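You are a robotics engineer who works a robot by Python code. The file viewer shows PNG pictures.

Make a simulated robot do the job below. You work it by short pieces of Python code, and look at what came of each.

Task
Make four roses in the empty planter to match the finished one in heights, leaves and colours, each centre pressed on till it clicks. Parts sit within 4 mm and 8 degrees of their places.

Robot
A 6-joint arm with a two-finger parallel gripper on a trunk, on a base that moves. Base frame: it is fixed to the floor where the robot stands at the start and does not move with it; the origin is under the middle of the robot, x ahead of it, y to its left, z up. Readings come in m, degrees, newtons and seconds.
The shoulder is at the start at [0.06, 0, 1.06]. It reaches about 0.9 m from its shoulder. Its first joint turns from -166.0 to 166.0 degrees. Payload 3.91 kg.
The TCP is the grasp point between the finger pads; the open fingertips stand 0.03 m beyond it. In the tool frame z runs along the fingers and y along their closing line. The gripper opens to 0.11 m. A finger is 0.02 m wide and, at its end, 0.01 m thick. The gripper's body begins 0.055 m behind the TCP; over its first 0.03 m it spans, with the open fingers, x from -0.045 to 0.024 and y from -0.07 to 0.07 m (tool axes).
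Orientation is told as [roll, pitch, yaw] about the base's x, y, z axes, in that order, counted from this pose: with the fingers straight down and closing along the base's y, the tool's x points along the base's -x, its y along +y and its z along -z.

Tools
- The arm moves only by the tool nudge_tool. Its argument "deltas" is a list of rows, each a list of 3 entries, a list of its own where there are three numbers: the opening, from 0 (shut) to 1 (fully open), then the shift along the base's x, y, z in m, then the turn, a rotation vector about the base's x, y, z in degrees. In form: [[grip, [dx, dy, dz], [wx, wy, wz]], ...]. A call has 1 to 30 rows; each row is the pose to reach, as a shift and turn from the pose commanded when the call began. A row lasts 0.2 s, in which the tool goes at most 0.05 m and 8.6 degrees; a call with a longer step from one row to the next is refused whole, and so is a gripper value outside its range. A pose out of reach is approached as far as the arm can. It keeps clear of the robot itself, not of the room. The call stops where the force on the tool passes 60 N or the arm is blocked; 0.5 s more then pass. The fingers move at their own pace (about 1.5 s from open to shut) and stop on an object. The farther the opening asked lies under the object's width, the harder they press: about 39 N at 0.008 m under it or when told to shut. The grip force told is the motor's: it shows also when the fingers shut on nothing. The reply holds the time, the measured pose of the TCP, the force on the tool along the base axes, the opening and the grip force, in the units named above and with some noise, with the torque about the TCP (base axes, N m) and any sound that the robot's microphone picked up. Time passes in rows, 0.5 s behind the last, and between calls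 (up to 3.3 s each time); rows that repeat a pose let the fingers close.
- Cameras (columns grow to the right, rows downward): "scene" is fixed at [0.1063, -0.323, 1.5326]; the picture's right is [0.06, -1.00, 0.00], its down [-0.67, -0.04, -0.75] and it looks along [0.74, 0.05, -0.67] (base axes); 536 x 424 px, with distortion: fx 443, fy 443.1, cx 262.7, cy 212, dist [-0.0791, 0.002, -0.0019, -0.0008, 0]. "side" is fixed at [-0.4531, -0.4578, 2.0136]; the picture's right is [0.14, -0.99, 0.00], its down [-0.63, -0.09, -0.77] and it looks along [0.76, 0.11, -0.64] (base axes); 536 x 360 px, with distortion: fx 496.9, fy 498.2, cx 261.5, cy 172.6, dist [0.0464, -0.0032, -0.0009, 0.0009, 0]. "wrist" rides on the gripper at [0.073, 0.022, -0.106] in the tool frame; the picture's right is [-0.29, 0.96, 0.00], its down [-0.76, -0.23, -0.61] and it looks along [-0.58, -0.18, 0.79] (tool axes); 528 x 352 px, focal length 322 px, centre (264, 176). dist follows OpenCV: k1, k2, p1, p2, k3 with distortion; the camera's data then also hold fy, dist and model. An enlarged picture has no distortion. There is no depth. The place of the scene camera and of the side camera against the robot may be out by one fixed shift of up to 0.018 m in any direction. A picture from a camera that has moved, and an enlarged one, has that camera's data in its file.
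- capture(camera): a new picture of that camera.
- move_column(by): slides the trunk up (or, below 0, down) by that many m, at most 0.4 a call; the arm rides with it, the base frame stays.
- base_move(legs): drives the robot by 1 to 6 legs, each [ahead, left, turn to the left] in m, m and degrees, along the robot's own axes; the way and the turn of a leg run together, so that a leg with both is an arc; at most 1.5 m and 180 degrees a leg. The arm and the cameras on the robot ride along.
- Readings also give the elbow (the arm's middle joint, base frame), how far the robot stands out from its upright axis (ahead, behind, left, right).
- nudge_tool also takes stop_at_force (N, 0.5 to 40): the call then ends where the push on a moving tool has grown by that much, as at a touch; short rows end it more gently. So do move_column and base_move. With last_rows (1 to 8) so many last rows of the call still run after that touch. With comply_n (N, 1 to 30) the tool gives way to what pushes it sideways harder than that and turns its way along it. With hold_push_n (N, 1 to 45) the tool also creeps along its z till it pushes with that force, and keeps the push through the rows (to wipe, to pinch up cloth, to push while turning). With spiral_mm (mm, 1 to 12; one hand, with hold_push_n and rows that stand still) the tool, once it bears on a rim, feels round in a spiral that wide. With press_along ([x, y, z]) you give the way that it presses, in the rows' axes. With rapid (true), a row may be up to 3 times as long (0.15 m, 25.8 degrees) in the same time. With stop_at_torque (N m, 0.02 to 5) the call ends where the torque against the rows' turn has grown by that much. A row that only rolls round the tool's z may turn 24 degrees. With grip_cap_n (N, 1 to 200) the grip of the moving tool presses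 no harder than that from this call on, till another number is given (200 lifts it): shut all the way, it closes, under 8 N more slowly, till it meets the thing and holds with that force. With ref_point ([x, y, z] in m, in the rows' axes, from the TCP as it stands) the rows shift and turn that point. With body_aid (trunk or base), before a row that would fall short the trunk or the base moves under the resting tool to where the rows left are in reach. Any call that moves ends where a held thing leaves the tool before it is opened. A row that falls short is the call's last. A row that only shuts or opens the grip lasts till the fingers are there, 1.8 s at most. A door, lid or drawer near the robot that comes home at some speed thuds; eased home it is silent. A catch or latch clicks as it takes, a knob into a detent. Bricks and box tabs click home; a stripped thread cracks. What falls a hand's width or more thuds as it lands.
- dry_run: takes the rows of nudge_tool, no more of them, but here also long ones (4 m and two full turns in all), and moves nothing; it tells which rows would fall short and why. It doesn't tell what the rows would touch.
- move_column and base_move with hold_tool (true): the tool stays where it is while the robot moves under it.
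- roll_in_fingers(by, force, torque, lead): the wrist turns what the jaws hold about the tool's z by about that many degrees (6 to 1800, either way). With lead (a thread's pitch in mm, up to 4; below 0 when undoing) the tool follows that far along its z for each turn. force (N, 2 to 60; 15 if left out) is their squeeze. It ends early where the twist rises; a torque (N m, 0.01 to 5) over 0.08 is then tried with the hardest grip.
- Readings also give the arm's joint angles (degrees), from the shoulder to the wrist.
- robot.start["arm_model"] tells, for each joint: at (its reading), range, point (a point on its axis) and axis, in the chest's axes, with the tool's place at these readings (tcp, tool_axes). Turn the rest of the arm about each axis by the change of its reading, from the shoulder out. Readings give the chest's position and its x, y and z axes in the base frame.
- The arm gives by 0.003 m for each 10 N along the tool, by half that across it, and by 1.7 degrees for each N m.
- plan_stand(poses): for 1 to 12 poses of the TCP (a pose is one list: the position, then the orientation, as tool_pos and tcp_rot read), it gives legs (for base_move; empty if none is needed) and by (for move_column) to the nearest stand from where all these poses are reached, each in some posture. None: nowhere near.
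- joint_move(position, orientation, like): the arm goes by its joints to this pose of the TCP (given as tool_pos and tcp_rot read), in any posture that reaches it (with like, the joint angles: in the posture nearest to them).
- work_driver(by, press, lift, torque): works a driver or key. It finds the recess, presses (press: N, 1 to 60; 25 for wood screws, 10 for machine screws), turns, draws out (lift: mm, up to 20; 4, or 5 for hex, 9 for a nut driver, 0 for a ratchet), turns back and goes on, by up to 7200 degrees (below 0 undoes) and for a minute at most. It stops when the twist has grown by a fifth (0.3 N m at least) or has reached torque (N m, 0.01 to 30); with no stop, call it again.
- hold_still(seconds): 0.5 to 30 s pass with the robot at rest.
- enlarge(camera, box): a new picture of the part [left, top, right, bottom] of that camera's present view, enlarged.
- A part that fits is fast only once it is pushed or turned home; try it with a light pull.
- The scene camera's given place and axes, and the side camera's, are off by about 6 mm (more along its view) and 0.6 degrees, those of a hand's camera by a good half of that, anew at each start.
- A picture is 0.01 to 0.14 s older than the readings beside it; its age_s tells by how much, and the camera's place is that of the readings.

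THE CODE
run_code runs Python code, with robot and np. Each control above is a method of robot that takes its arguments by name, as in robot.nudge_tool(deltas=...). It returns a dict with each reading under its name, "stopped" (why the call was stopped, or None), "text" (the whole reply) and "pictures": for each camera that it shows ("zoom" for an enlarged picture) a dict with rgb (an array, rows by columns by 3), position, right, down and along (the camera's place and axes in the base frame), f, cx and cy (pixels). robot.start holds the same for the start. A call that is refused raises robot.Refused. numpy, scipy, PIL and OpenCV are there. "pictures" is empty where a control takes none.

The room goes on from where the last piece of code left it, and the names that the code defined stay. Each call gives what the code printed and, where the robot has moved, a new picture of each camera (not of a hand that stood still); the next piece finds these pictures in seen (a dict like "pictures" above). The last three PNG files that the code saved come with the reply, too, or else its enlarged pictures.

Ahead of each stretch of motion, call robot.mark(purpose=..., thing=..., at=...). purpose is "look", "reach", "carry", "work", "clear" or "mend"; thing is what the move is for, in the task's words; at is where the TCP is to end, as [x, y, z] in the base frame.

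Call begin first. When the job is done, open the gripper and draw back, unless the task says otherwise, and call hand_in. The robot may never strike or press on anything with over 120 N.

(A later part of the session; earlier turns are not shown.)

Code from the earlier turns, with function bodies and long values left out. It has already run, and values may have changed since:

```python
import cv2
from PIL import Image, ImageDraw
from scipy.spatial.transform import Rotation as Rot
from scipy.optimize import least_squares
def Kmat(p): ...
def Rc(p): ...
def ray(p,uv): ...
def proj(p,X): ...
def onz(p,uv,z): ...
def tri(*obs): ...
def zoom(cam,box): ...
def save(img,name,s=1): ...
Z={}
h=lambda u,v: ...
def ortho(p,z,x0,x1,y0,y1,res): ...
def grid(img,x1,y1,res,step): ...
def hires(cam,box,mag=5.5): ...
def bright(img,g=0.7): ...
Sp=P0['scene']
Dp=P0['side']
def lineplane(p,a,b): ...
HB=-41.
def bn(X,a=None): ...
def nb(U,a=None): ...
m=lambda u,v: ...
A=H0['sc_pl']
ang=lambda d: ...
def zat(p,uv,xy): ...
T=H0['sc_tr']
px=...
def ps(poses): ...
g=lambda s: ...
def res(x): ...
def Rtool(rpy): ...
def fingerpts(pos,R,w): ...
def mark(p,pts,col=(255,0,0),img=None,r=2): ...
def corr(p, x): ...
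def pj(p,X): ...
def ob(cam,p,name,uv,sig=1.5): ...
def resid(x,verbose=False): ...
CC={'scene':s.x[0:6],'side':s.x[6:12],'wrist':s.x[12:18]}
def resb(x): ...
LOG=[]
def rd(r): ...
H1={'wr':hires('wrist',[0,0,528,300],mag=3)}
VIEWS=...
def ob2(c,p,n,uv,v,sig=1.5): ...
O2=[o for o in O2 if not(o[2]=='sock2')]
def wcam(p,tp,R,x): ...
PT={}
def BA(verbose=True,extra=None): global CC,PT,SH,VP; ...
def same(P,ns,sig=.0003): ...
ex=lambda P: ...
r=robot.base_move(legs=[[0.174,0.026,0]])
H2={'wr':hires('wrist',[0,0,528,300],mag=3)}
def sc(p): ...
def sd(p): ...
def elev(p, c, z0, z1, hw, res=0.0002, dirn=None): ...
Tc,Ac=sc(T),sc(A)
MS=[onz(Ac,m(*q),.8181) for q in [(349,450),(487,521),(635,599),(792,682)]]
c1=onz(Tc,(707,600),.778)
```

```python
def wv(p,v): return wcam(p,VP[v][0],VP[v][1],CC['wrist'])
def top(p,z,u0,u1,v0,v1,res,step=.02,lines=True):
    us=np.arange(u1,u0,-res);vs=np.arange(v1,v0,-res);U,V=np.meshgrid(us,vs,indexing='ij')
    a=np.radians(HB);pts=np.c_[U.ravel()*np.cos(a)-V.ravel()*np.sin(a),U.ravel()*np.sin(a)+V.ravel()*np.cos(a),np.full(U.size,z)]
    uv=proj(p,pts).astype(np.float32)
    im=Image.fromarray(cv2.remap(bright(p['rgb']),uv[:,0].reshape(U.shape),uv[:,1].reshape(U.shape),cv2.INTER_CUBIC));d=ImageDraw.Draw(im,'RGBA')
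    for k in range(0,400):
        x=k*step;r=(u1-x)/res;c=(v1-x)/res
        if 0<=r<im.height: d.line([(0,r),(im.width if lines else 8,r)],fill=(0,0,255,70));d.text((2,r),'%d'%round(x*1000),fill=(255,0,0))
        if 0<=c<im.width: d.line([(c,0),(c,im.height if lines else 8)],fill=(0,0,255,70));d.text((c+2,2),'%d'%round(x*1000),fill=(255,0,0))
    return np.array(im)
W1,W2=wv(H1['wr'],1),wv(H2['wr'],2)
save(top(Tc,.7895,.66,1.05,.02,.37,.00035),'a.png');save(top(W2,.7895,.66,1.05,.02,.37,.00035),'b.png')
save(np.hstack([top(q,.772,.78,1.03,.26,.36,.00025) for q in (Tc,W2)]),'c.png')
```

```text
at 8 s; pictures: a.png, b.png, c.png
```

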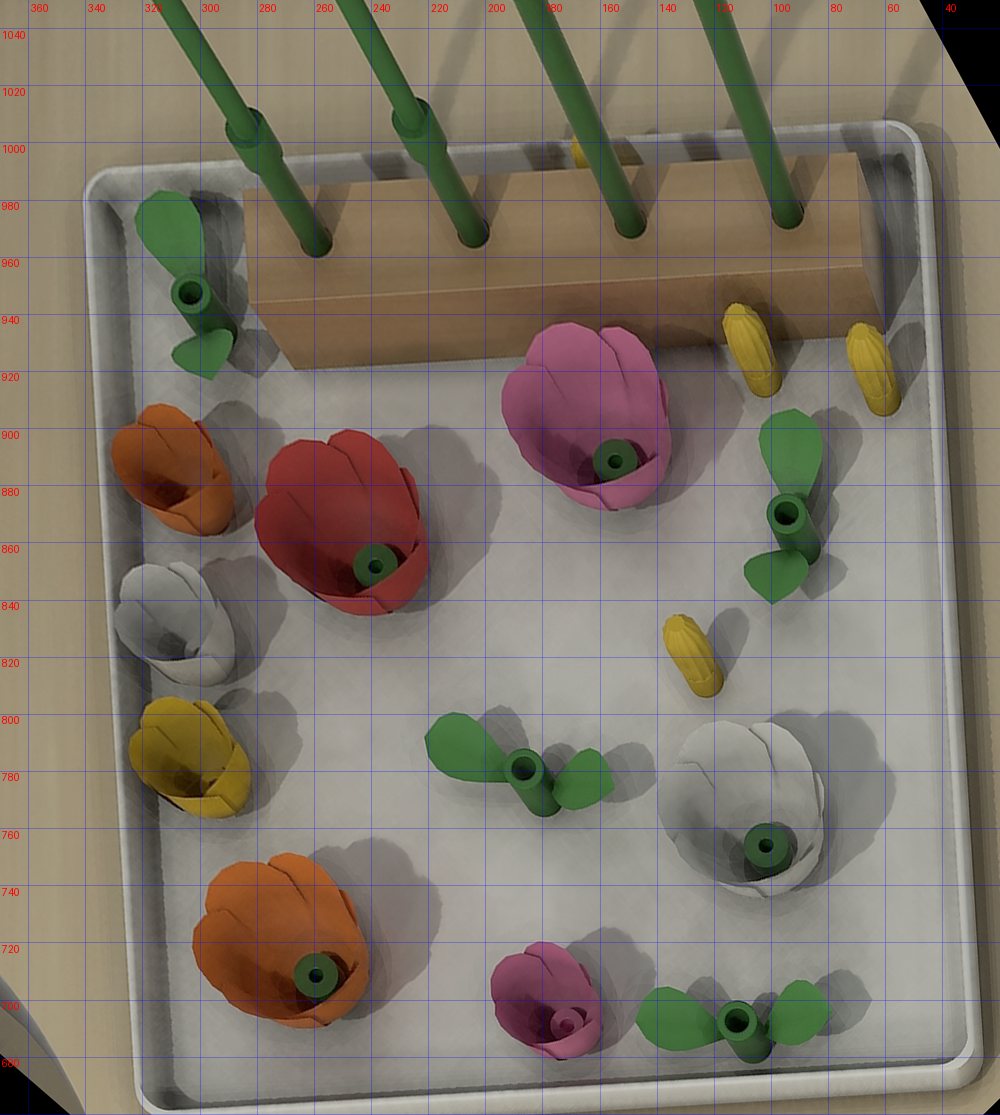

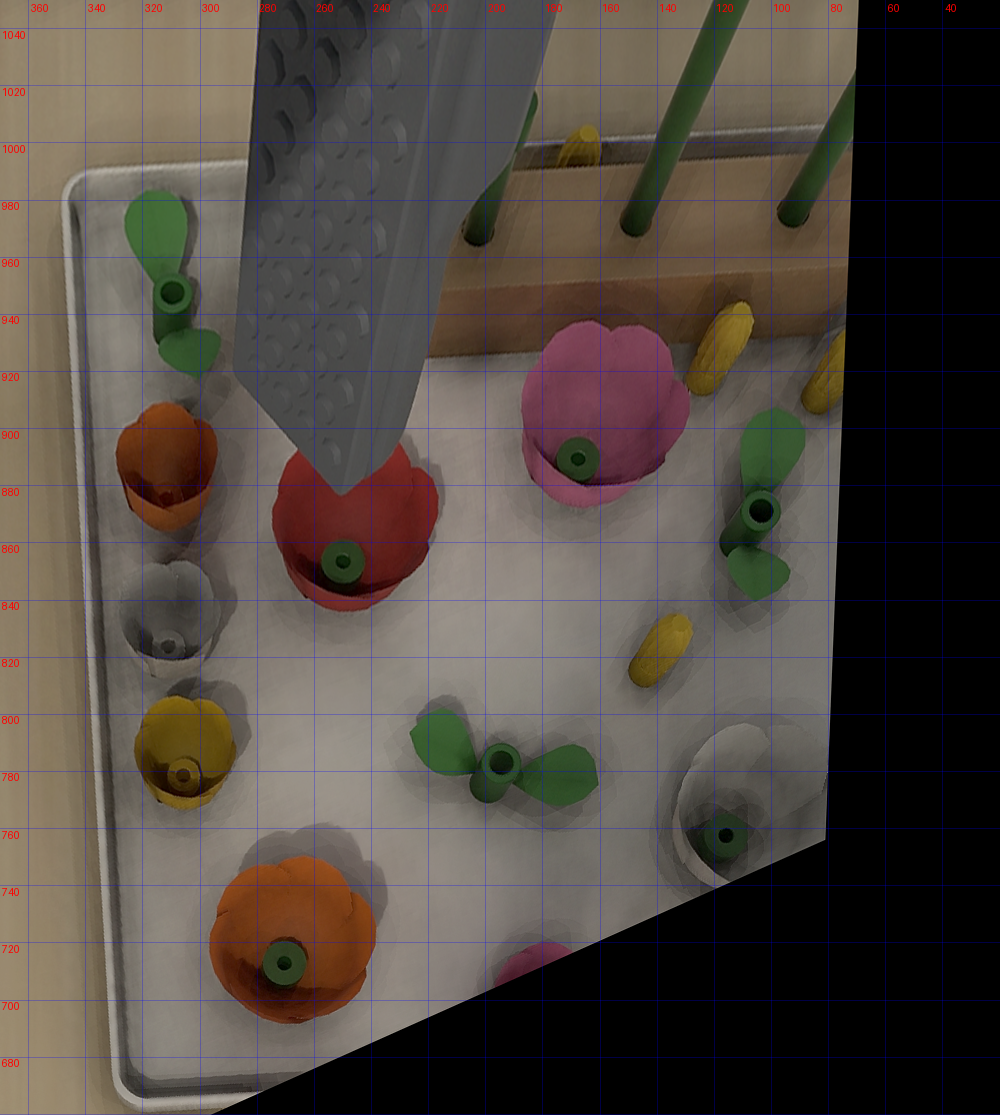

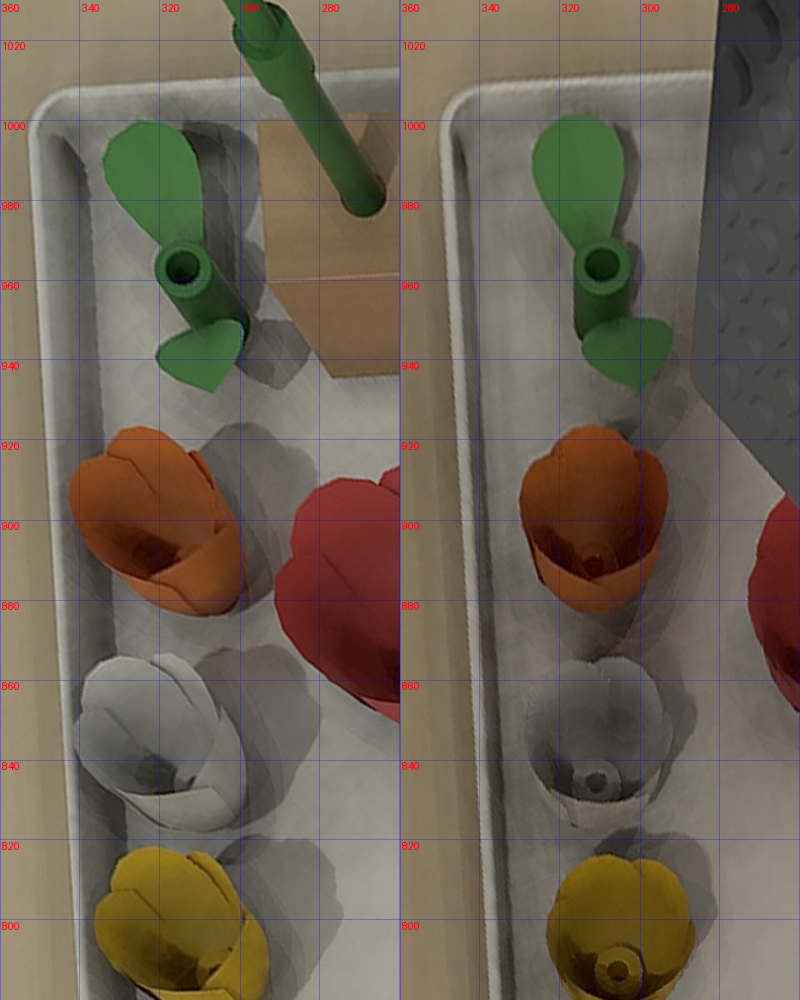

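```python
from scipy.spatial.transform import Slerp
def RB(psi,lean): return (Rot.from_euler('z',HB+psi,degrees=True)*Rot.from_euler('y',-lean,degrees=True)).as_matrix()@np.diag([-1.,1,-1])
UP=np.array([0,0,1.])
def tcp_for(X,R,G): return np.array(X,float)-R@np.array(G,float)
ST=dict(p=VP[2][0].copy(),R=VP[2][1].copy(),g=1.0)
AM=robot.start['arm_model']
def FK(q):
    p=np.array(AM['tcp']);R=np.array(AM['tool_axes']).T
    for i in range(6,-1,-1):
        ax=np.array(AM['axis'][i])
        if np.linalg.norm(ax)<.5: continue
        Q=Rot.from_rotvec(ax/np.linalg.norm(ax)*np.radians(q[i]-AM['at'][i])).as_matrix();c=np.array(AM['point'][i])
        p=c+Q@(p-c);R=Q@R
    return p,R
def plan(wps,vmax=.042,wmax=7.5,blend=.04,acc=.014,vend=None):
    # wps: (pos,R,grip); corners rounded, speed eased; turn and grip spread along the way
    P=[ST['p']]+[np.array(w[0],float) for w in wps];Rs=[ST['R']]+[w[1] for w in wps];Gs=[ST['g']]+[w[2] for w in wps]
    n=len(wps);N=200;t=np.linspace(0,n,n*N+1)
    pos=np.array([np.interp(t,range(n+1),[p[k] for p in P]) for k in range(3)]).T
    rot=Slerp(range(n+1),Rot.from_matrix(Rs))(t);gr=np.interp(t,range(n+1),Gs)
    for i in range(1,n):
        la,lb=np.linalg.norm(P[i]-P[i-1]),np.linalg.norm(P[i+1]-P[i])
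        b=wps[i-1][3] if len(wps[i-1])>3 else blend
        if min(la,lb)<1e-4 or b<=0: continue
        ia=i*N-int(N*min(.5,b/la));ib=i*N+int(N*min(.5,b/lb))
        if ia==i*N or ib==i*N: continue
        s=np.r_[np.linspace(0,.5,i*N-ia+1),np.linspace(.5,1,ib-i*N+1)[1:]][:,None]
        pos[ia:ib+1]=(1-s)**2*pos[ia]+2*s*(1-s)*P[i]+s**2*pos[ib]
    dl=np.maximum(np.linalg.norm(np.diff(pos,axis=0),axis=1),np.degrees((rot[1:]*rot[:-1].inv()).magnitude())*vmax/wmax)+1e-9
    L=np.r_[0,np.cumsum(dl)];tot=L[-1]
    for k in range(1,200):
        st=np.minimum(vmax,np.minimum(acc*(np.arange(k)+.6),acc*.6*(np.arange(k)[::-1]+.5)))
        if st.sum()>=tot: break
    ss=np.cumsum(st)/st.sum()*tot;tt=np.clip(np.interp(ss,L,t),0,n)
    pp=np.array([np.interp(ss,L,pos[:,k]) for k in range(3)]).T;rr=Slerp(range(n+1),Rot.from_matrix(Rs))(tt).as_matrix()
    return [(pp[i],rr[i],float(np.interp(tt[i],range(n+1),Gs))) for i in range(len(ss))]
def rows_of(seq): return [[round(float(np.clip(g_,0,1)),4),[round(float(x),5) for x in p-ST['p']],[round(float(x),3) for x in np.degrees(Rot.from_matrix(R@ST['R'].T).as_rotvec())]] for p,R,g_ in seq]
def run(seq,quiet=False,**kw):
    global last
    while seq:
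        part,seq=seq[:30],seq[30:]
        r=robot.nudge_tool(deltas=rows_of(part),**kw);last=r
        LOG.append({k:v for k,v in r.items() if k!='pictures'})
        if r['stopped']:
            ST.update(p=np.array(r['tool_pos']),R=Rtool(r['tcp_rot']),g=part[-1][2]);LOG[-1]['cmd']=None;print('STOPPED',r['stopped']);break
        ST.update(p=np.array(part[-1][0]),R=part[-1][1],g=part[-1][2]);LOG[-1]['cmd']=(ST['p'].copy(),ST['R'].copy())
    if not quiet:
        print('t',r['t'],'tcp',bn(r['tool_pos']),'err mm',np.round((np.array(r['tool_pos'])-ST['p'])*1000,1),'rot err',np.round(np.degrees(Rot.from_matrix(Rtool(r['tcp_rot'])@ST['R'].T).as_rotvec()),1),'F',r['ft_force'],'w',r['width'],'gf',r['gripper_force'],'q',r['joint angles'],'trunk',r['trunk travel left (down, up)'])
        extra=[l for l in r['text'].split('\n') if l.split(':')[0] not in('t','tool_pos','tcp_rot','ft_force','moment','width','gripper_force','joint angles','elbow','trunk travel left (down, up)','robot x, y, heading','stands out','chest position','chest axes')]
        if extra: print(extra)
    return r
def go(wps,dry=False,vmax=.042,**kw):
    seq=plan(wps,vmax=vmax)
    if dry: print(len(seq),robot.dry_run(deltas=rows_of(seq[:: max(1,-(-len(seq)//29))]+[seq[-1]]))['text']);return
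    return run(seq,**kw)
def mk(purpose,thing,at): robot.mark(purpose=purpose,thing=thing,at=[round(float(x),4) for x in at])
def tipdir(obs,z):
    ds=[onz(p,a,z)-onz(p,b,z) for p,a,b in obs];return [round(ang(bn(d)),1) for d in ds]
print(tri((W2,(392,256)),(W1,(578,499)),(Tc,(463,524))),tri((W2,(231,146)),(W1,(454,427)),(Tc,(574,642))))
print('B',tipdir([(W2,(392,256),(231,146)),(W1,(578,499),(454,427)),(Tc,(463,524),(574,642))],.782))
print('A',tipdir([(W1,(477,266),(308,209)),(Tc,(440,792),(603,904))],.782))
Rg=RB(78,10);Gl=[0,0,.024];XB=PT['leafB']+[0,0,-.005]
pg=tcp_for(XB,Rg,Gl)
go([(pg+UP*.09,Rg,.3),(pg+UP*.035,Rg,.27)],dry=True)
mk('reach','leaves for the first rose',pg)
go([(pg+UP*.09,Rg,.3),(pg+UP*.035,Rg,.27)])
H3={'wr':hires('wrist',[0,0,528,300],mag=3),'sc':hires('scene',[215,170,345,310])}
save(bright(H3['wr']['rgb']),'a.png');save(bright(H3['sc']['rgb']),'b.png')
```

```text
(array([ 0.7497, -0.3533,  0.7818]), [0.0018, 0.0009, 0.0027]) (array([ 0.6931, -0.3929,  0.7814]), [0.0008, 0.0013, 0.0006])
B [np.float64(73.4), np.float64(75.8), np.float64(78.1)]
A [np.float64(93.4), np.float64(94.4)]
12 every row is in reach
t 11.2 tcp [0.7872 0.1875 0.8327] err mm [ 0.  -0.1 -0.2] rot err [-0.4 -0.   0.2] F [0.3, -0.5, 1.1] w 0.0294 gf 0.0 q [61.0, 56.8, 0.0, 75.7, 13.1, 49.3, -106.8] trunk [-0.5, 0.09]
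["joints allow a turn about the tool's z of: [280.0, -60.0]", 'stops so far: 1']
at 11 s; pictures: scene, wrist, side, a.png, b.png
```

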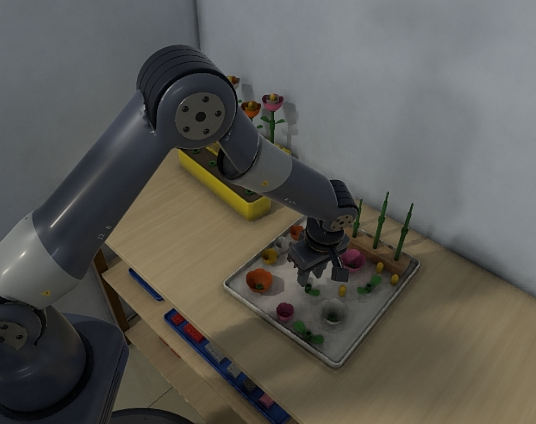

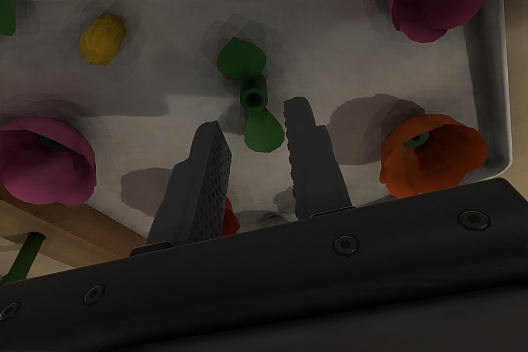

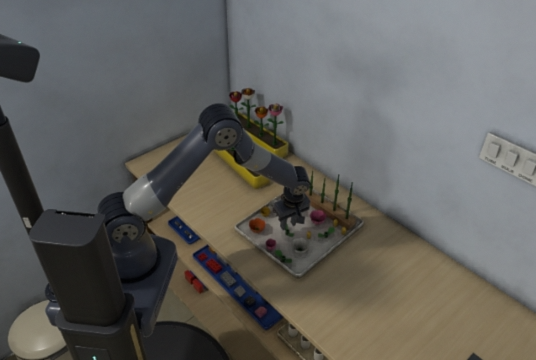

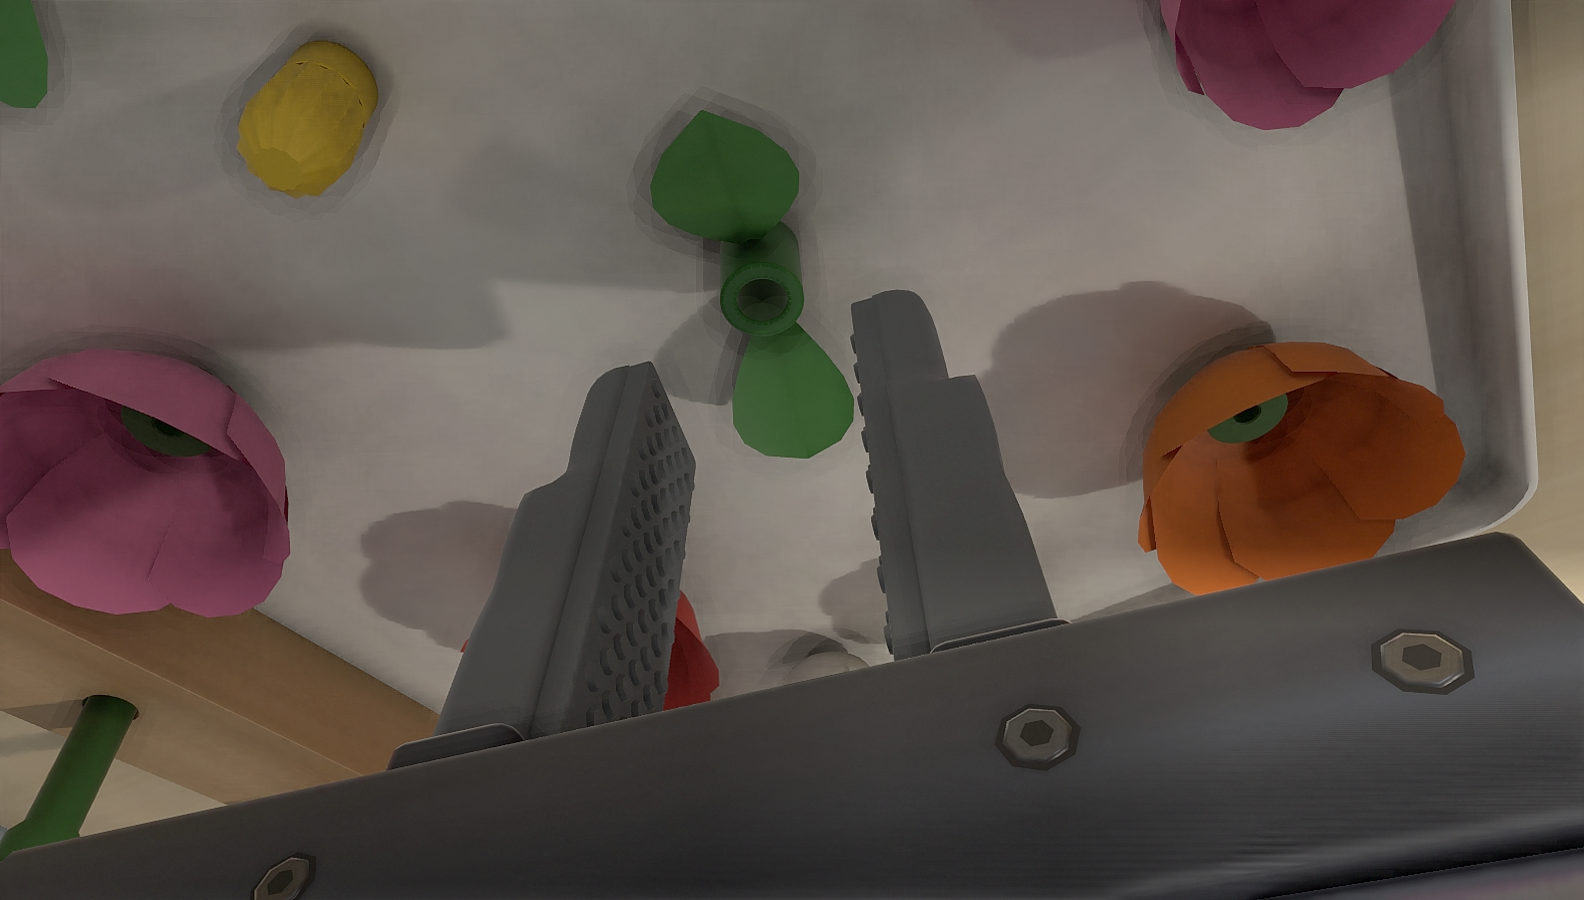

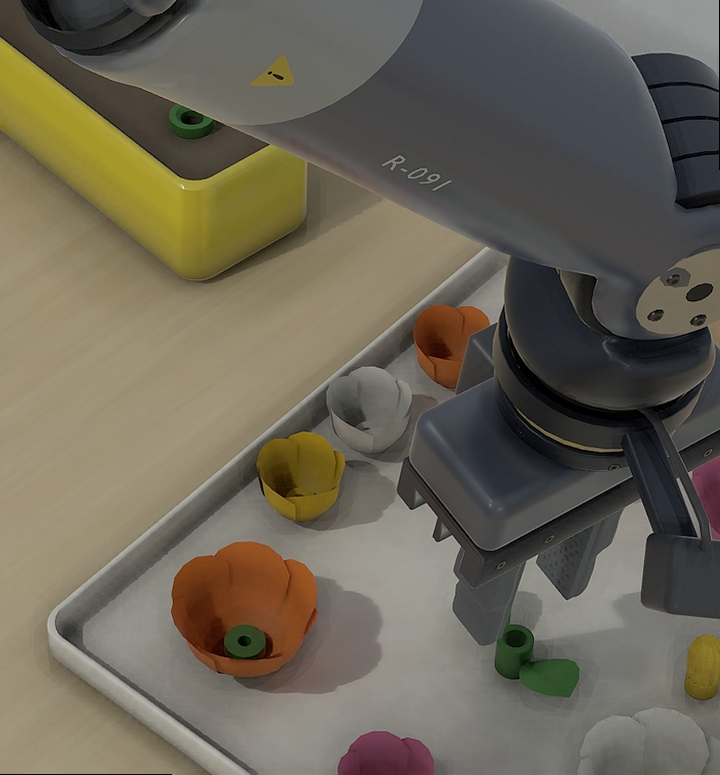

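```python
for v in (0,1,2): VIEWS[v]['w']=.11
VIEWS[3]=dict(p=ST['p'].copy(),R=ST['R'].copy(),sp=.0006,sr=.2,w=.0294)
for n,a,sg in [('leafB',(762,298),1.5),('Oorange',(1247,413),2),('K:-+',(650,362),2),('K:--',(695,462),2),('K:++',(851,304),2),('T:s+in',(1037,736),4),('T:s-in',(283,879),4),('T:s+out',(1422,659),4)]: ob2('wrist',H3['wr'],n,a,3,sg)
for n,a in [('T:s+in',(549,539)),('T:s+out',(501,565))]: ob2('scene',H3['sc'],n,a,3)
O2=[(o[:4]+(2,)+o[5:]) if (o[0]=='wrist' and o[2][:2]=='K:') else o for o in O2]
PT['T:s+out']=np.array([.0235,.046,-.0635]);KD=np.zeros(3)
def BA(verbose=True,extra=None):
    global CC,PT,VP,SH,KD
    names=sorted({o[2] for o in O2 if o[2][:2]!='K:'});vs=sorted(VIEWS)
    def init(n):
        if n in PT: return PT[n]
        return tri(*[(corr(o[1],CC[o[0]]) if o[0]!='wrist' else wcam(o[1],VIEWS[o[5]]['p'],VIEWS[o[5]]['R'],CC['wrist']),o[3]) for o in O2 if o[2]==n])[0]
    X0=np.array([init(n) for n in names]);nv=len(vs)
    def unpack(x):
        C={'scene':x[0:6],'side':x[6:12],'wrist':x[12:18]};dv=x[24:24+6*nv].reshape(-1,6)
        V={v:(VIEWS[v]['p']+d[:3],Rot.from_rotvec(d[3:]).as_matrix()@VIEWS[v]['R']) for v,d in zip(vs,dv)}
        return C,x[18:21],x[21:24],dv,V,dict(zip(names,x[24+6*nv:].reshape(-1,3)))
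    def f(x,vb=False):
        C,sh,kd,dv,V,P=unpack(x);r=[];cache={}
        for cam,p,n,uv,sig,v in O2:
            tp,R=V[v]
            if n[:2]=='K:': X=tp+R@[(1 if n[3]=='+' else -1)*(.01+kd[0]),(1 if n[2]=='+' else -1)*(VIEWS[v]['w']/2+kd[1]),.03+kd[2]]
            else: X=tp+R@P[n] if n[:2]=='T:' else P[n]
            key=(id(p),v)
            if key not in cache: cache[key]=wcam(p,tp,R,C['wrist']) if cam=='wrist' else corr(p,C[cam])
            e=pj(cache[key],X)-uv;r+=list(e/sig)
            if vb and np.abs(e/sig).max()>1.8: print('  res',cam,n,v,e)
        for c,p in [('scene',Sp),('side',Dp)]: r+=list((C[c][:3]-Rc(p)@sh)/[.004,.004,.007])+list(C[c][3:]/np.radians(.45))
        r+=list(C['wrist'][:3]/.003)+list(C['wrist'][3:]/np.radians(.35))+list(sh/.01)+list(kd/[.0005,.001,.0005])
        for v,d in zip(vs,dv): r+=list(d[:3]/VIEWS[v]['sp'])+list(d[3:]/np.radians(VIEWS[v]['sr']))
        for k in('in','out'):
            a,b=P['T:s-'+k],P['T:s+'+k];r+=[(a+b)[1]/2/.0002,(a-b)[0]/.0002,(a-b)[2]/.0002]
        r+=[P['F:tile'][2]/.002]
        if extra: r+=extra(P)
        return np.array(r)
    s=least_squares(f,np.r_[CC['scene'],CC['side'],CC['wrist'],SH,KD,np.zeros(6*nv),X0.ravel()],x_scale=1e-3,loss='soft_l1',max_nfev=25);f(s.x,verbose)
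    CC,SH,KD,dv,VP,PT=unpack(s.x)
    if verbose:
        for c in CC: print(c,CC[c][:3]*1000,np.degrees(CC[c][3:]))
        print('KD',KD*1000)
        for v,d in zip(vs,dv): print('view',v,d[:3]*1000,np.degrees(d[3:]))
BA(extra=ex)
for n in ['leafB','tip1','sock1','sock4']: print(n,bn(PT[n]))
W3=wv(H3['wr'],3);W1,W2=wv(H1['wr'],1),wv(H2['wr'],2);Tc=sc(T)
print(tri((W3,(703,111)),(W2,(231,146)),(Tc,(574,642))))
t1=tri((W3,(703,111)),(W2,(231,146)),(Tc,(574,642)))[0];print('dir',ang(bn(PT['leafB']-t1)),np.linalg.norm((PT['leafB']-t1)[:2]))
fp_,fR=FK(last['joint angles']);print('FK',fp_+[.378,.056,1.06]-ST['p'],np.degrees(Rot.from_matrix(fR@ST['R'].T).as_rotvec()))
save(top(W3,.7815,.74,.84,.14,.24,.000125,step=.01),'a.png')
```

```text
scene [-9.375  -3.6726 19.0447] [-0.0952  0.0151  0.1416]
side [-7.6525 -0.3745  6.7469] [-0.0219 -0.1562 -0.1018]
wrist [-3.8755  2.2638  4.7327] [0.0591 0.2591 0.1485]
KD [-0.3633  0.9759 -0.1043]
view 0 [ 0.0176 -0.1022  0.0133] [-0.0045 -0.0015 -0.0123]
view 1 [ 0.0929  1.0658 -0.0997] [0.0171 0.0307 0.0181]
view 2 [0.008  0.0206 0.2734] [ 0.0211  0.0251 -0.0061]
view 3 [-0.1716 -0.0824 -0.1615] [-0.0001 -0.088   0.0733]
leafB [0.7881 0.1919 0.7797]
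tip1 [0.9665 0.2602 0.9013]
sock1 [0.9119 0.7135 0.8187]
sock4 [0.8908 0.4746 0.8187]
(array([ 0.6923, -0.392 ,  0.7827]), [0.0009, 0.0003, 0.001])
dir 75.80960386856016 0.0346375465937547
FK [-0.0003  0.0001  0.0007] [-0.315  -0.1757  0.0508]
at 11 s; pictures: a.png
```

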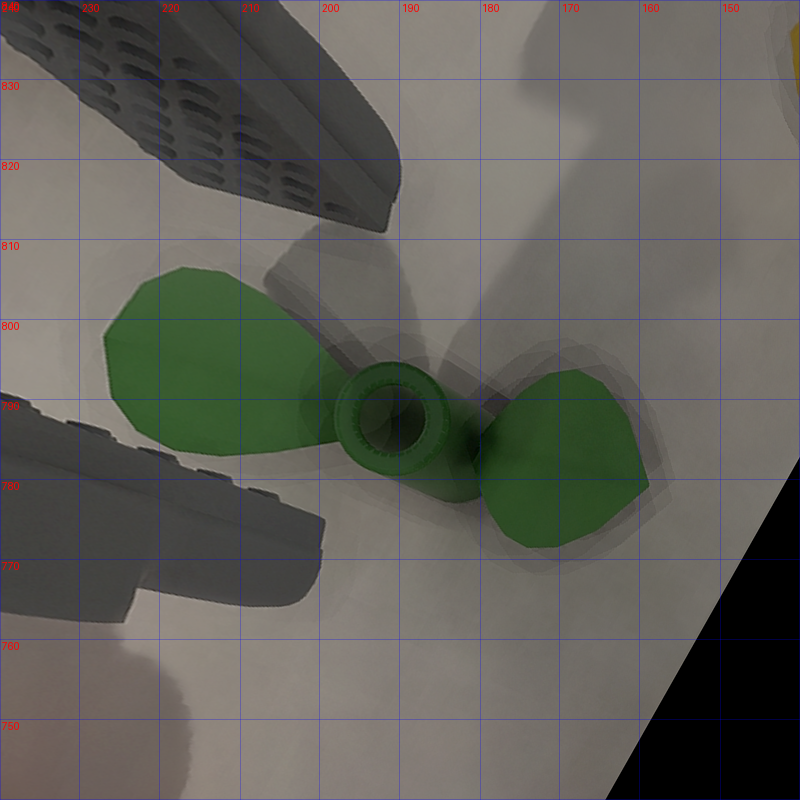

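```python
def shut(): return [(ST['p'].copy(),ST['R'].copy(),0.0)]
def grasp(wps,cap,vmax=.042,quiet=False):
    seq=plan(wps,vmax=vmax);p,R,_=seq[-1]
    return run(seq+[(p,R,seq[-1][2]),(p,R,0.0)],grip_cap_n=cap,quiet=quiet)
Rg=RB(75,10);XB=nb([.788,.1915,.7797])
pg=tcp_for(XB-UP*.005,Rg,Gl)
r=grasp([(pg,Rg,.24)],20)
HELD=Rg.T@(XB-pg)   # hub top centre in tool frame
Hg={'wr':hires('wrist',[170,60,360,200],mag=4)};VG=(ST['p'].copy(),ST['R'].copy())
if .009<r['width']<.016:
    Ri=RB(45,10);tip=PT['tip1']+UP*.0015
    pi_=tcp_for(tip+UP*(.016+.006),Ri,HELD)
    mk('carry','leaves onto the first short stem',pi_-UP*.078)
    go([(pg+UP*.07,Rg,0),(pi_+UP*.02+nb([-.05,-.01,0]),Ri,0),(pi_+UP*.012,Ri,0,.01),(pi_,Ri,0)])
    Hh={'wr':hires('wrist',[170,40,360,200],mag=4),'sc':hires('scene',[295,150,385,235])}
    save(bright(Hg['wr']['rgb']),'a.png');save(bright(Hh['wr']['rgb']),'b.png');save(bright(Hh['sc']['rgb']),'c.png',2)
```

```text
t 13.8 tcp [0.7864 0.1885 0.7985] err mm [0.3 1.1 0.2] rot err [-0.2  0.1  0.1] F [-0.5, 0.6, 1.2] w 0.0138 gf 18.3 q [61.0, 60.7, 0.0, 75.5, 13.8, 45.3, -104.8] trunk [-0.5, 0.09]
['mean force: [-0.08, -0.15, 0.22]', "joints allow a turn about the tool's z of: [270.0, -60.0]", 'stops so far: 1']
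t 16.6 tcp [0.9629 0.2593 0.9422] err mm [ 0.9  2.  -1.2] rot err [ 0.  -0.1  0. ] F [0.6, -0.3, 0.0] w 0.0138 gf 18.9 q [49.8, 67.4, 0.0, 31.6, 8.5, 75.1, -55.4] trunk [-0.5, 0.09]
["joints allow a turn about the tool's z of: [220.0, -110.0]", 'stops so far: 1']
at 17 s; pictures: scene, wrist, side, a.png, b.png, c.png
```

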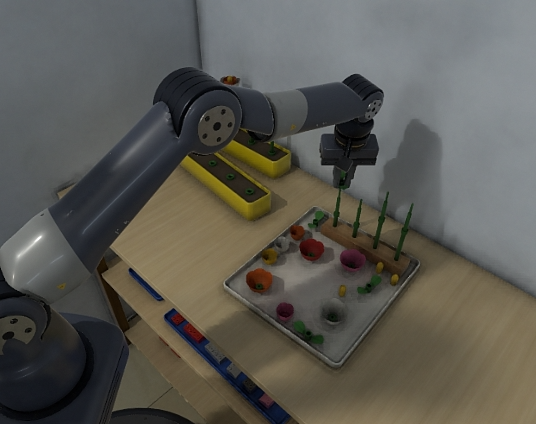

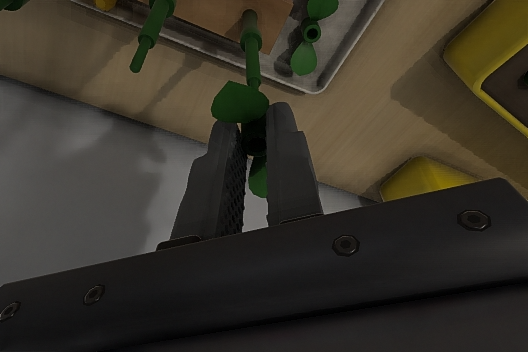

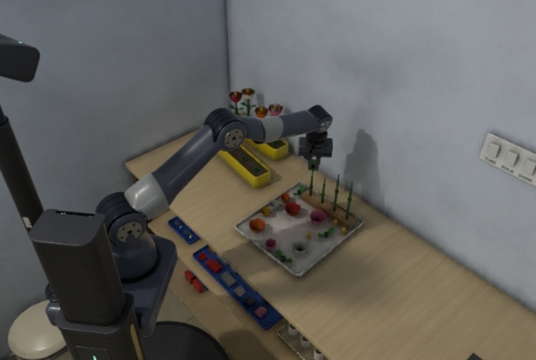

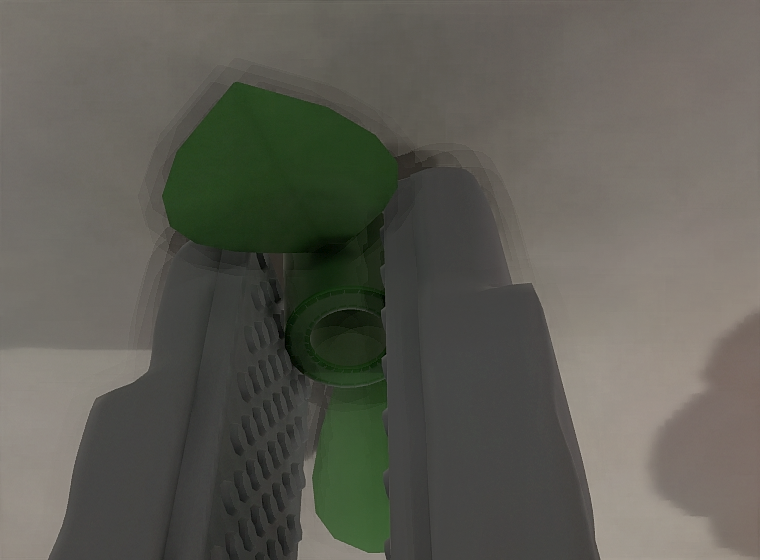

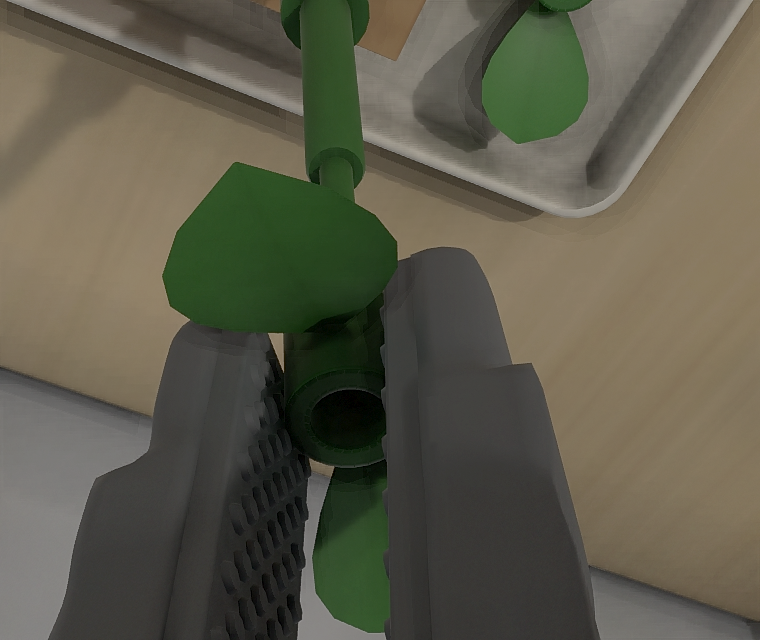

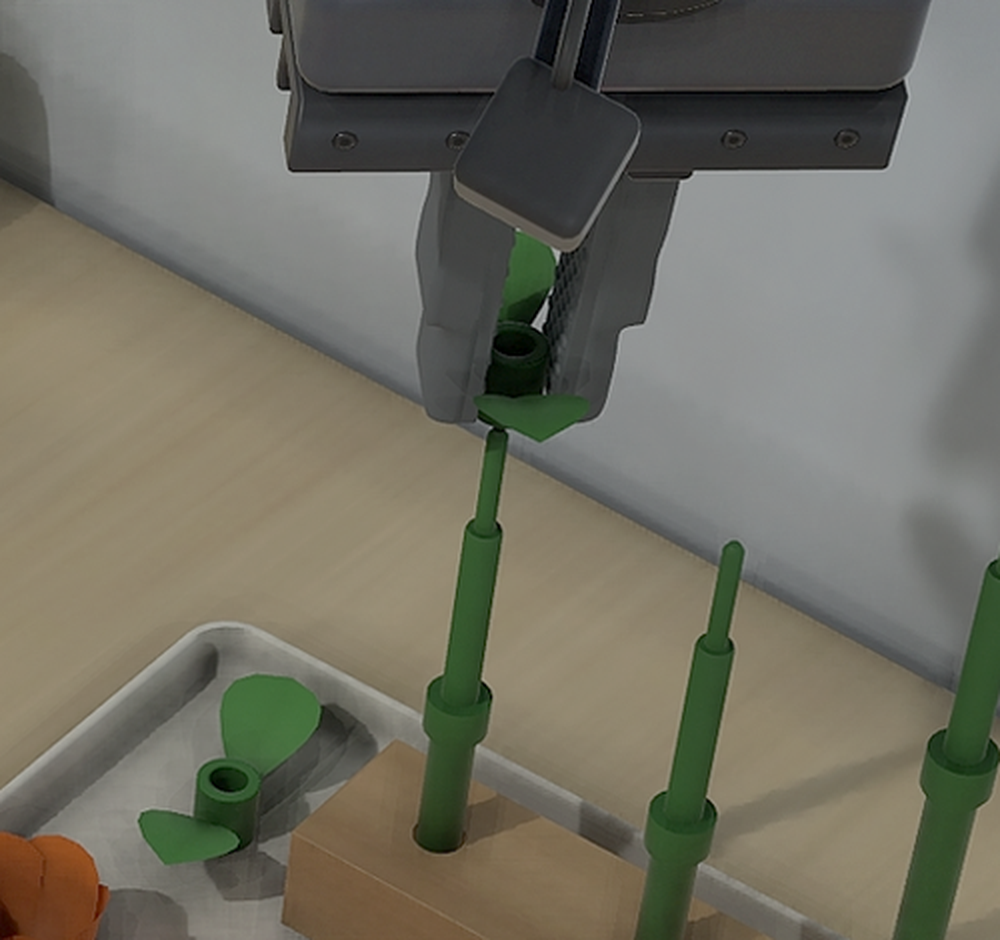

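```python
CH=np.array([.3783,.0559,1.0595]);CHR=np.eye(3)
def fkpose(r=None):
    r=r or last;p,R=FK(r['joint angles']);dz=0.09-r['trunk travel left (down, up)'][1]
    return CH+CHR@p+UP*dz,CHR@R
def wnow(p,pose=None):
    tp,R=pose or (ST['p'],ST['R']);return wcam(p,tp,R,CC['wrist'])
def circ(c,r,ax=UP,n=48):
    ax=np.array(ax,float);ax/=np.linalg.norm(ax);a=np.cross(ax,[1,0,0] if abs(ax[0])<.9 else [0,1,0]);a/=np.linalg.norm(a);b=np.cross(ax,a);t=np.linspace(0,2*np.pi,n)
    return np.array(c)+r*(np.outer(np.cos(t),a)+np.outer(np.sin(t),b))
def over(p,curves,s=1,gam=.6):
    im=Image.fromarray(bright(p['rgb'],gam));im=im.resize((int(im.width*s),int(im.height*s)),Image.LANCZOS);d=ImageDraw.Draw(im)
    for c,col in curves:
        uv=(np.atleast_2d(proj(p,c))+.5)*s-.5
        if len(uv)==1: u,v=uv[0];d.line([(u-4,v),(u+4,v)],fill=col);d.line([(u,v-4),(u,v+4)],fill=col)
        else:
            for u,v in uv: d.point((u,v),fill=col);d.point((u+1,v),fill=col)
    return np.array(im)
RED,CY,YE=(255,40,40),(0,255,255),(255,255,0)
def hcat(ims):
    H=max(i.shape[0] for i in ims);return np.hstack([np.pad(i,((0,H-i.shape[0]),(0,0),(0,0))) for i in ims])
fpp,fR=fkpose();print('FK-cmd',(fpp-ST['p'])*1000,np.degrees(Rot.from_matrix(fR@ST['R'].T).as_rotvec()))
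Wn,Sn=wnow(Hh['wr']),sc(Hh['sc'])
a=tri((Wn,(349,419)),(Sn,h(517,345)));b=tri((Wn,(335,165)),(Sn,h(484,529)))
print(bn(a[0]),a[1],bn(b[0]),b[1],'pred hub',bn(ST['p']+ST['R']@HELD),'tip',bn(PT['tip1']))
for n,q in [('T:s+out',(344,141)),('T:s-in',(734,139)),('T:s-out',(847,138))]: print(pj(Sn,ST['p']+ST['R']@PT[n])-h(*q))
hub=ST['p']+ST['R']@HELD;sh=np.r_[PT['tip1'][:2],.8772]
cv=[(circ(hub,.007),RED),(circ(hub,.0043),RED),(circ(hub-UP*.016,.007),YE),(circ(sh,.004),CY),(circ(sh-UP*.047,.007),CY),(PT['tip1']+UP*.0015,CY)]
save(hcat([over(Wn,cv,1.4),over(Sn,cv,2)[:,250:750]]),'a.png')
```

```text
FK-cmd [-1.0415 -1.2533 -0.0375] [ 0.0487 -0.1931 -0.164 ]
[0.9694 0.2614 0.9222] [0.0007, 0.0007] [0.9634 0.2585 0.8795] [0.0003, 0.0003] pred hub [0.9665 0.2602 0.9248] tip [0.9665 0.2602 0.9013]
[-2.1735 -1.2638]
[-3.003  -1.5249]
[-1.9917 -1.5936]
at 17 s; pictures: a.png
```

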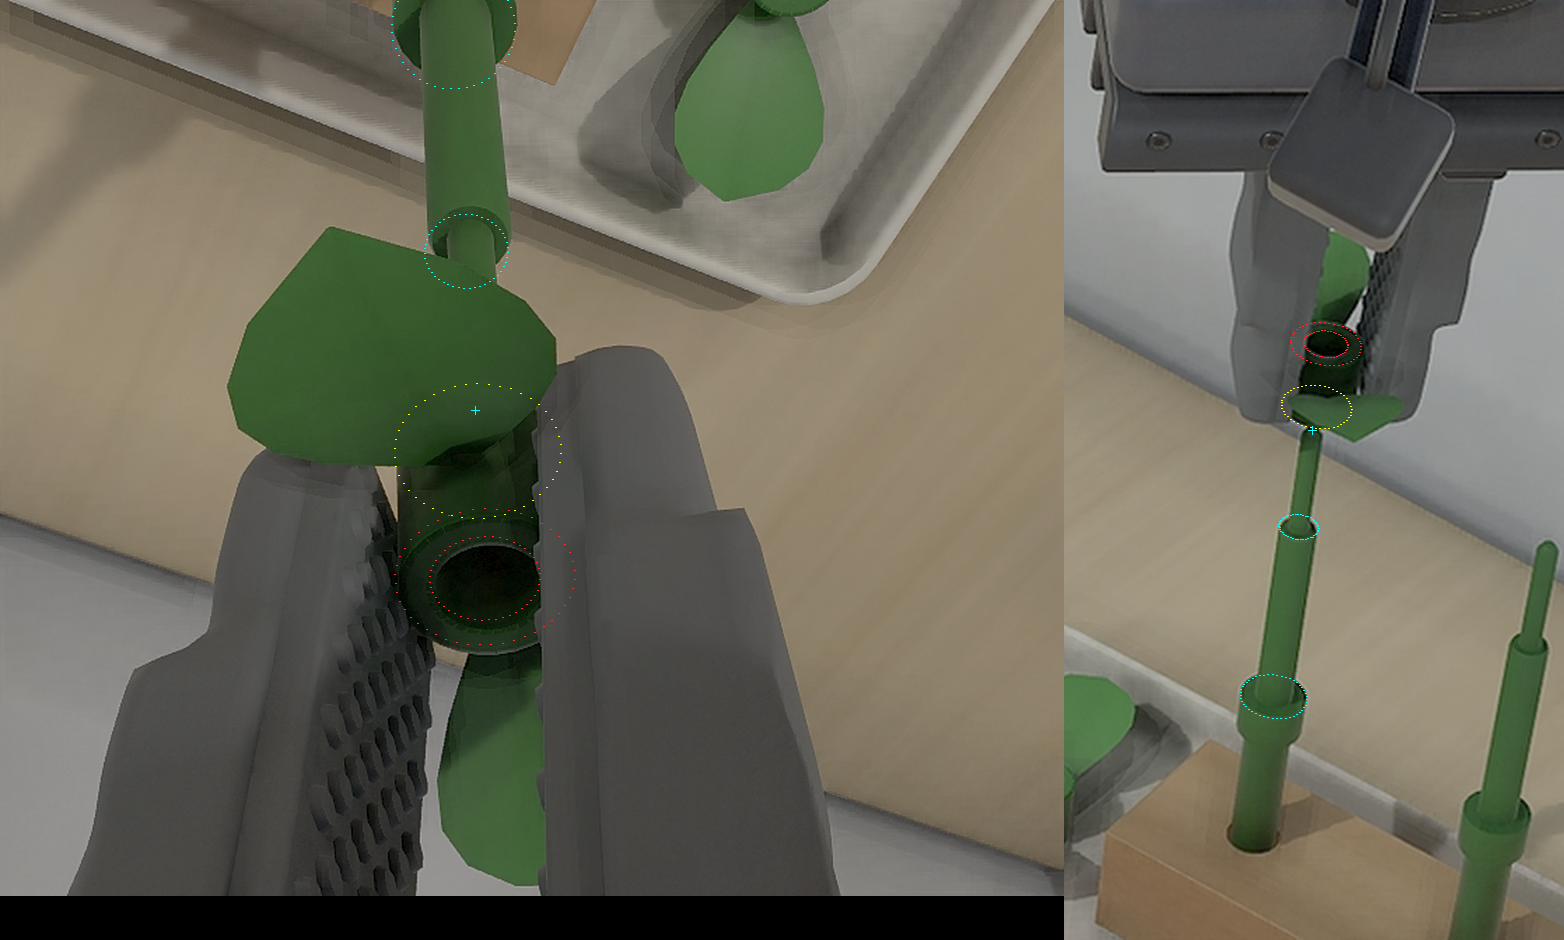

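```python
pose=fkpose();Wn=wnow(Hh['wr'],pose)
hubz=(pose[0]+pose[1]@HELD)[2]
a=onz(Wn,(349,419),hubz);b=onz(Wn,(335,175),.8772)
print(bn(a),bn(b),'wrist diff',bn(b-a)*1000)
a2=onz(Sn,h(517,345),hubz);b2=onz(Sn,h(484,528),.8772);print(bn(a2),bn(b2),'scene diff',bn(b2-a2)*1000)
for L in LOG:
    if L.get('cmd'):
        p_,R_=fkpose(L);print((p_-L['cmd'][0])*1000,np.degrees(Rot.from_matrix(R_@L['cmd'][1].T).as_rotvec()),(np.array(L['tool_pos'])-L['cmd'][0])*1000,L['chest position'])
```

```text
[0.9671 0.2592 0.9247] [0.9659 0.2587 0.8772] wrist diff [ -1.2637  -0.5613 -47.5412]
[0.967  0.2592 0.9247] [0.9661 0.26   0.8772] scene diff [ -0.8834   0.8105 -47.5412]
[0.0141 0.0444 0.2485] [-0.315  -0.1757  0.0508] [ 0.0189 -0.1373 -0.1926] [0.3779, 0.055, 1.0605]
[-0.4758  0.3402  0.4321] [-0.2722  0.0702 -0.073 ] [0.3086 1.0781 0.1646] [0.3779, 0.055, 1.0605]
[-1.0415 -1.2533 -0.0375] [ 0.0487 -0.1931 -0.164 ] [ 0.865   2.0162 -1.1997] [0.3783, 0.0549, 1.0605]
at 17 s; pictures: none, as the robot has not moved
```

```python
def line(p1,step=.005,R=None,g_=None,first=None):
    p0=ST['p'];seq=[];R=ST['R'] if R is None else R;g_=ST['g'] if g_ is None else g_
    if first is not None: seq.append((np.array(first),R,g_));p0=np.array(first)
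    n=max(1,int(np.ceil(np.linalg.norm(p1-p0)/step)))
    return seq+[(p0+(p1-p0)*(i+1)/n,R,g_) for i in range(n)]
d=nb([-.001,.0002,0])
r=run(line(ST['p']+d-UP*(.9247-.8466),first=ST['p']+d-UP*.003),stop_at_force=5)
Hh={'wr':hires('wrist',[170,40,360,200],mag=4),'sc':hires('scene',[295,165,385,240])}
save(hcat([bright(Hh['wr']['rgb']),cv2.resize(bright(Hh['sc']['rgb']),None,fx=1.55,fy=1.55,interpolation=cv2.INTER_CUBIC)]),'a.png')
```

```text
STOPPED stopped in row 9: the force on the tool changed by as much as was asked; the commanded pose now lies on the row's line, as far along as the tool got
t 18.8 tcp [0.9627 0.2577 0.914 ] err mm [0. 0. 0.] rot err [0. 0. 0.] F [0.3, -0.7, 0.8] w 0.0138 gf 18.2 q [49.7, 68.9, 0.0, 33.8, 8.7, 71.5, -55.9] trunk [-0.5, 0.09]
["joints allow a turn about the tool's z of: [220.0, -110.0]", 'stops so far: 1', "stopped in row 9: the force on the tool changed by as much as was asked; the commanded pose now lies on the row's line, as far along as the tool got"]
at 19 s; pictures: scene, wrist, side, a.png
```

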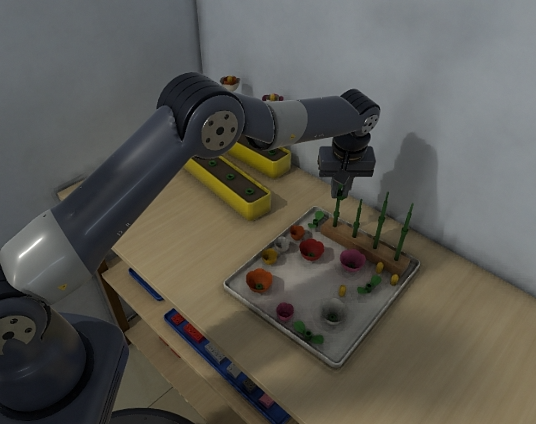

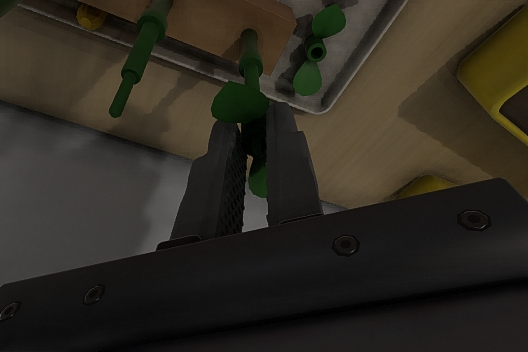

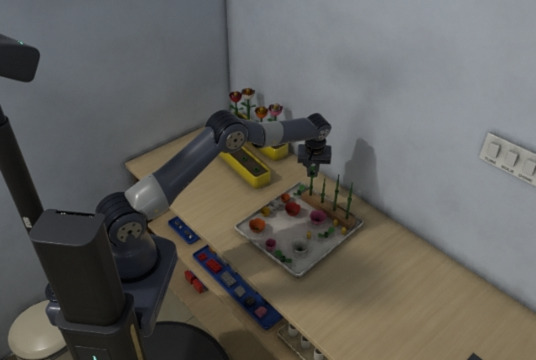

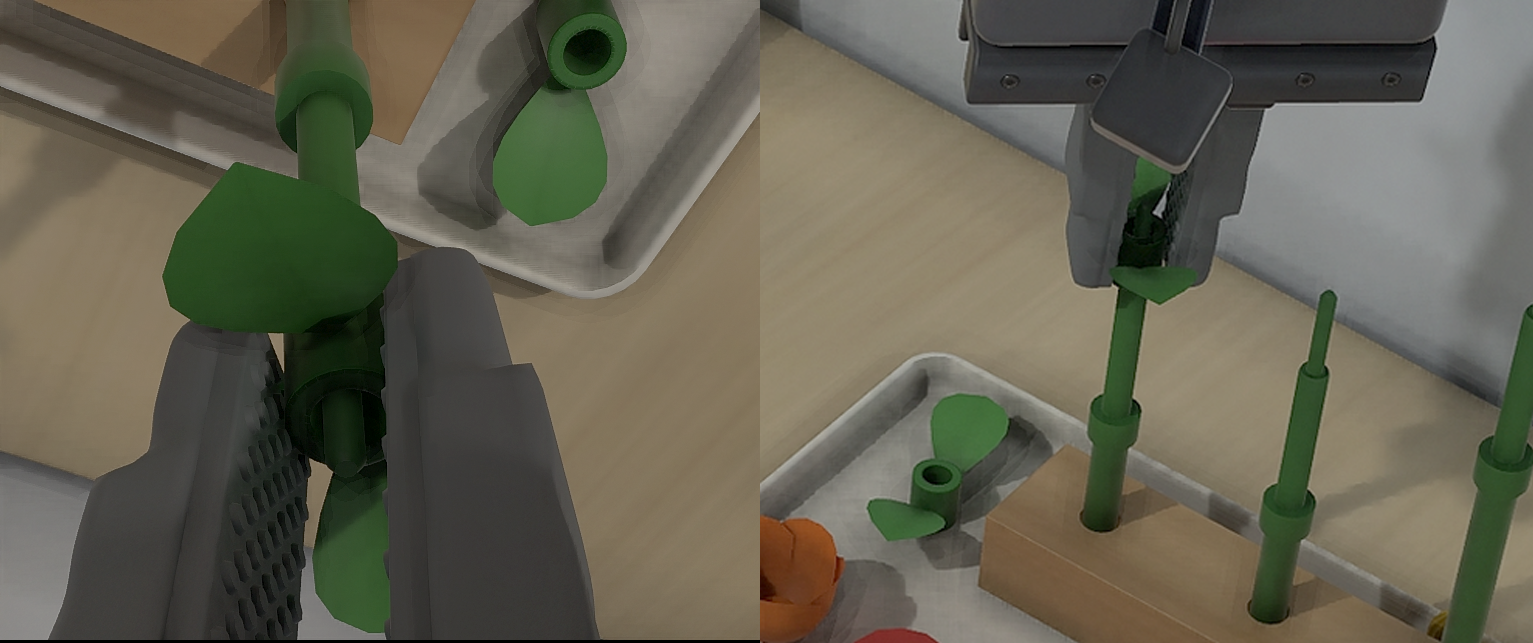

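```python
def wz(box,mag=6):
    return hires('wrist',box,mag=mag)
def ov_hub(Wn,Sn,hub,stem,r_in=.0043):
    pass
Hh={'wr':wz([228,100,290,170]),'sc':hires('scene',[325,172,360,215],mag=6)}
pose=fkpose();print(bn(pose[0]),(pose[0]-LOG[-2]['cmd'][0]-d)*1000)
Wn,Sn=wnow(Hh['wr'],pose),sc(Hh['sc'])
HELD=HELD+Ri.T@(np.r_[a[:2],hubz]-(fkpose(LOG[-2])[0]+fkpose(LOG[-2])[1]@HELD))
hub=pose[0]+pose[1]@HELD;print(bn(hub))
cv=[(circ(hub,.007),RED),(circ(hub,.0043),RED),(circ(hub+UP*.005,.0022),CY),(np.r_[hub[:2],.9028],CY)]
save(hcat([over(Wn,cv,2.4,gam=.45),over(Sn,cv,3.6,gam=.5)]),'a.png')
```

```text
[0.9618 0.2572 0.9139] [ -0.6923   0.2819 -29.5293]
[0.9654 0.2608 0.8953]
at 19 s; pictures: a.png
```

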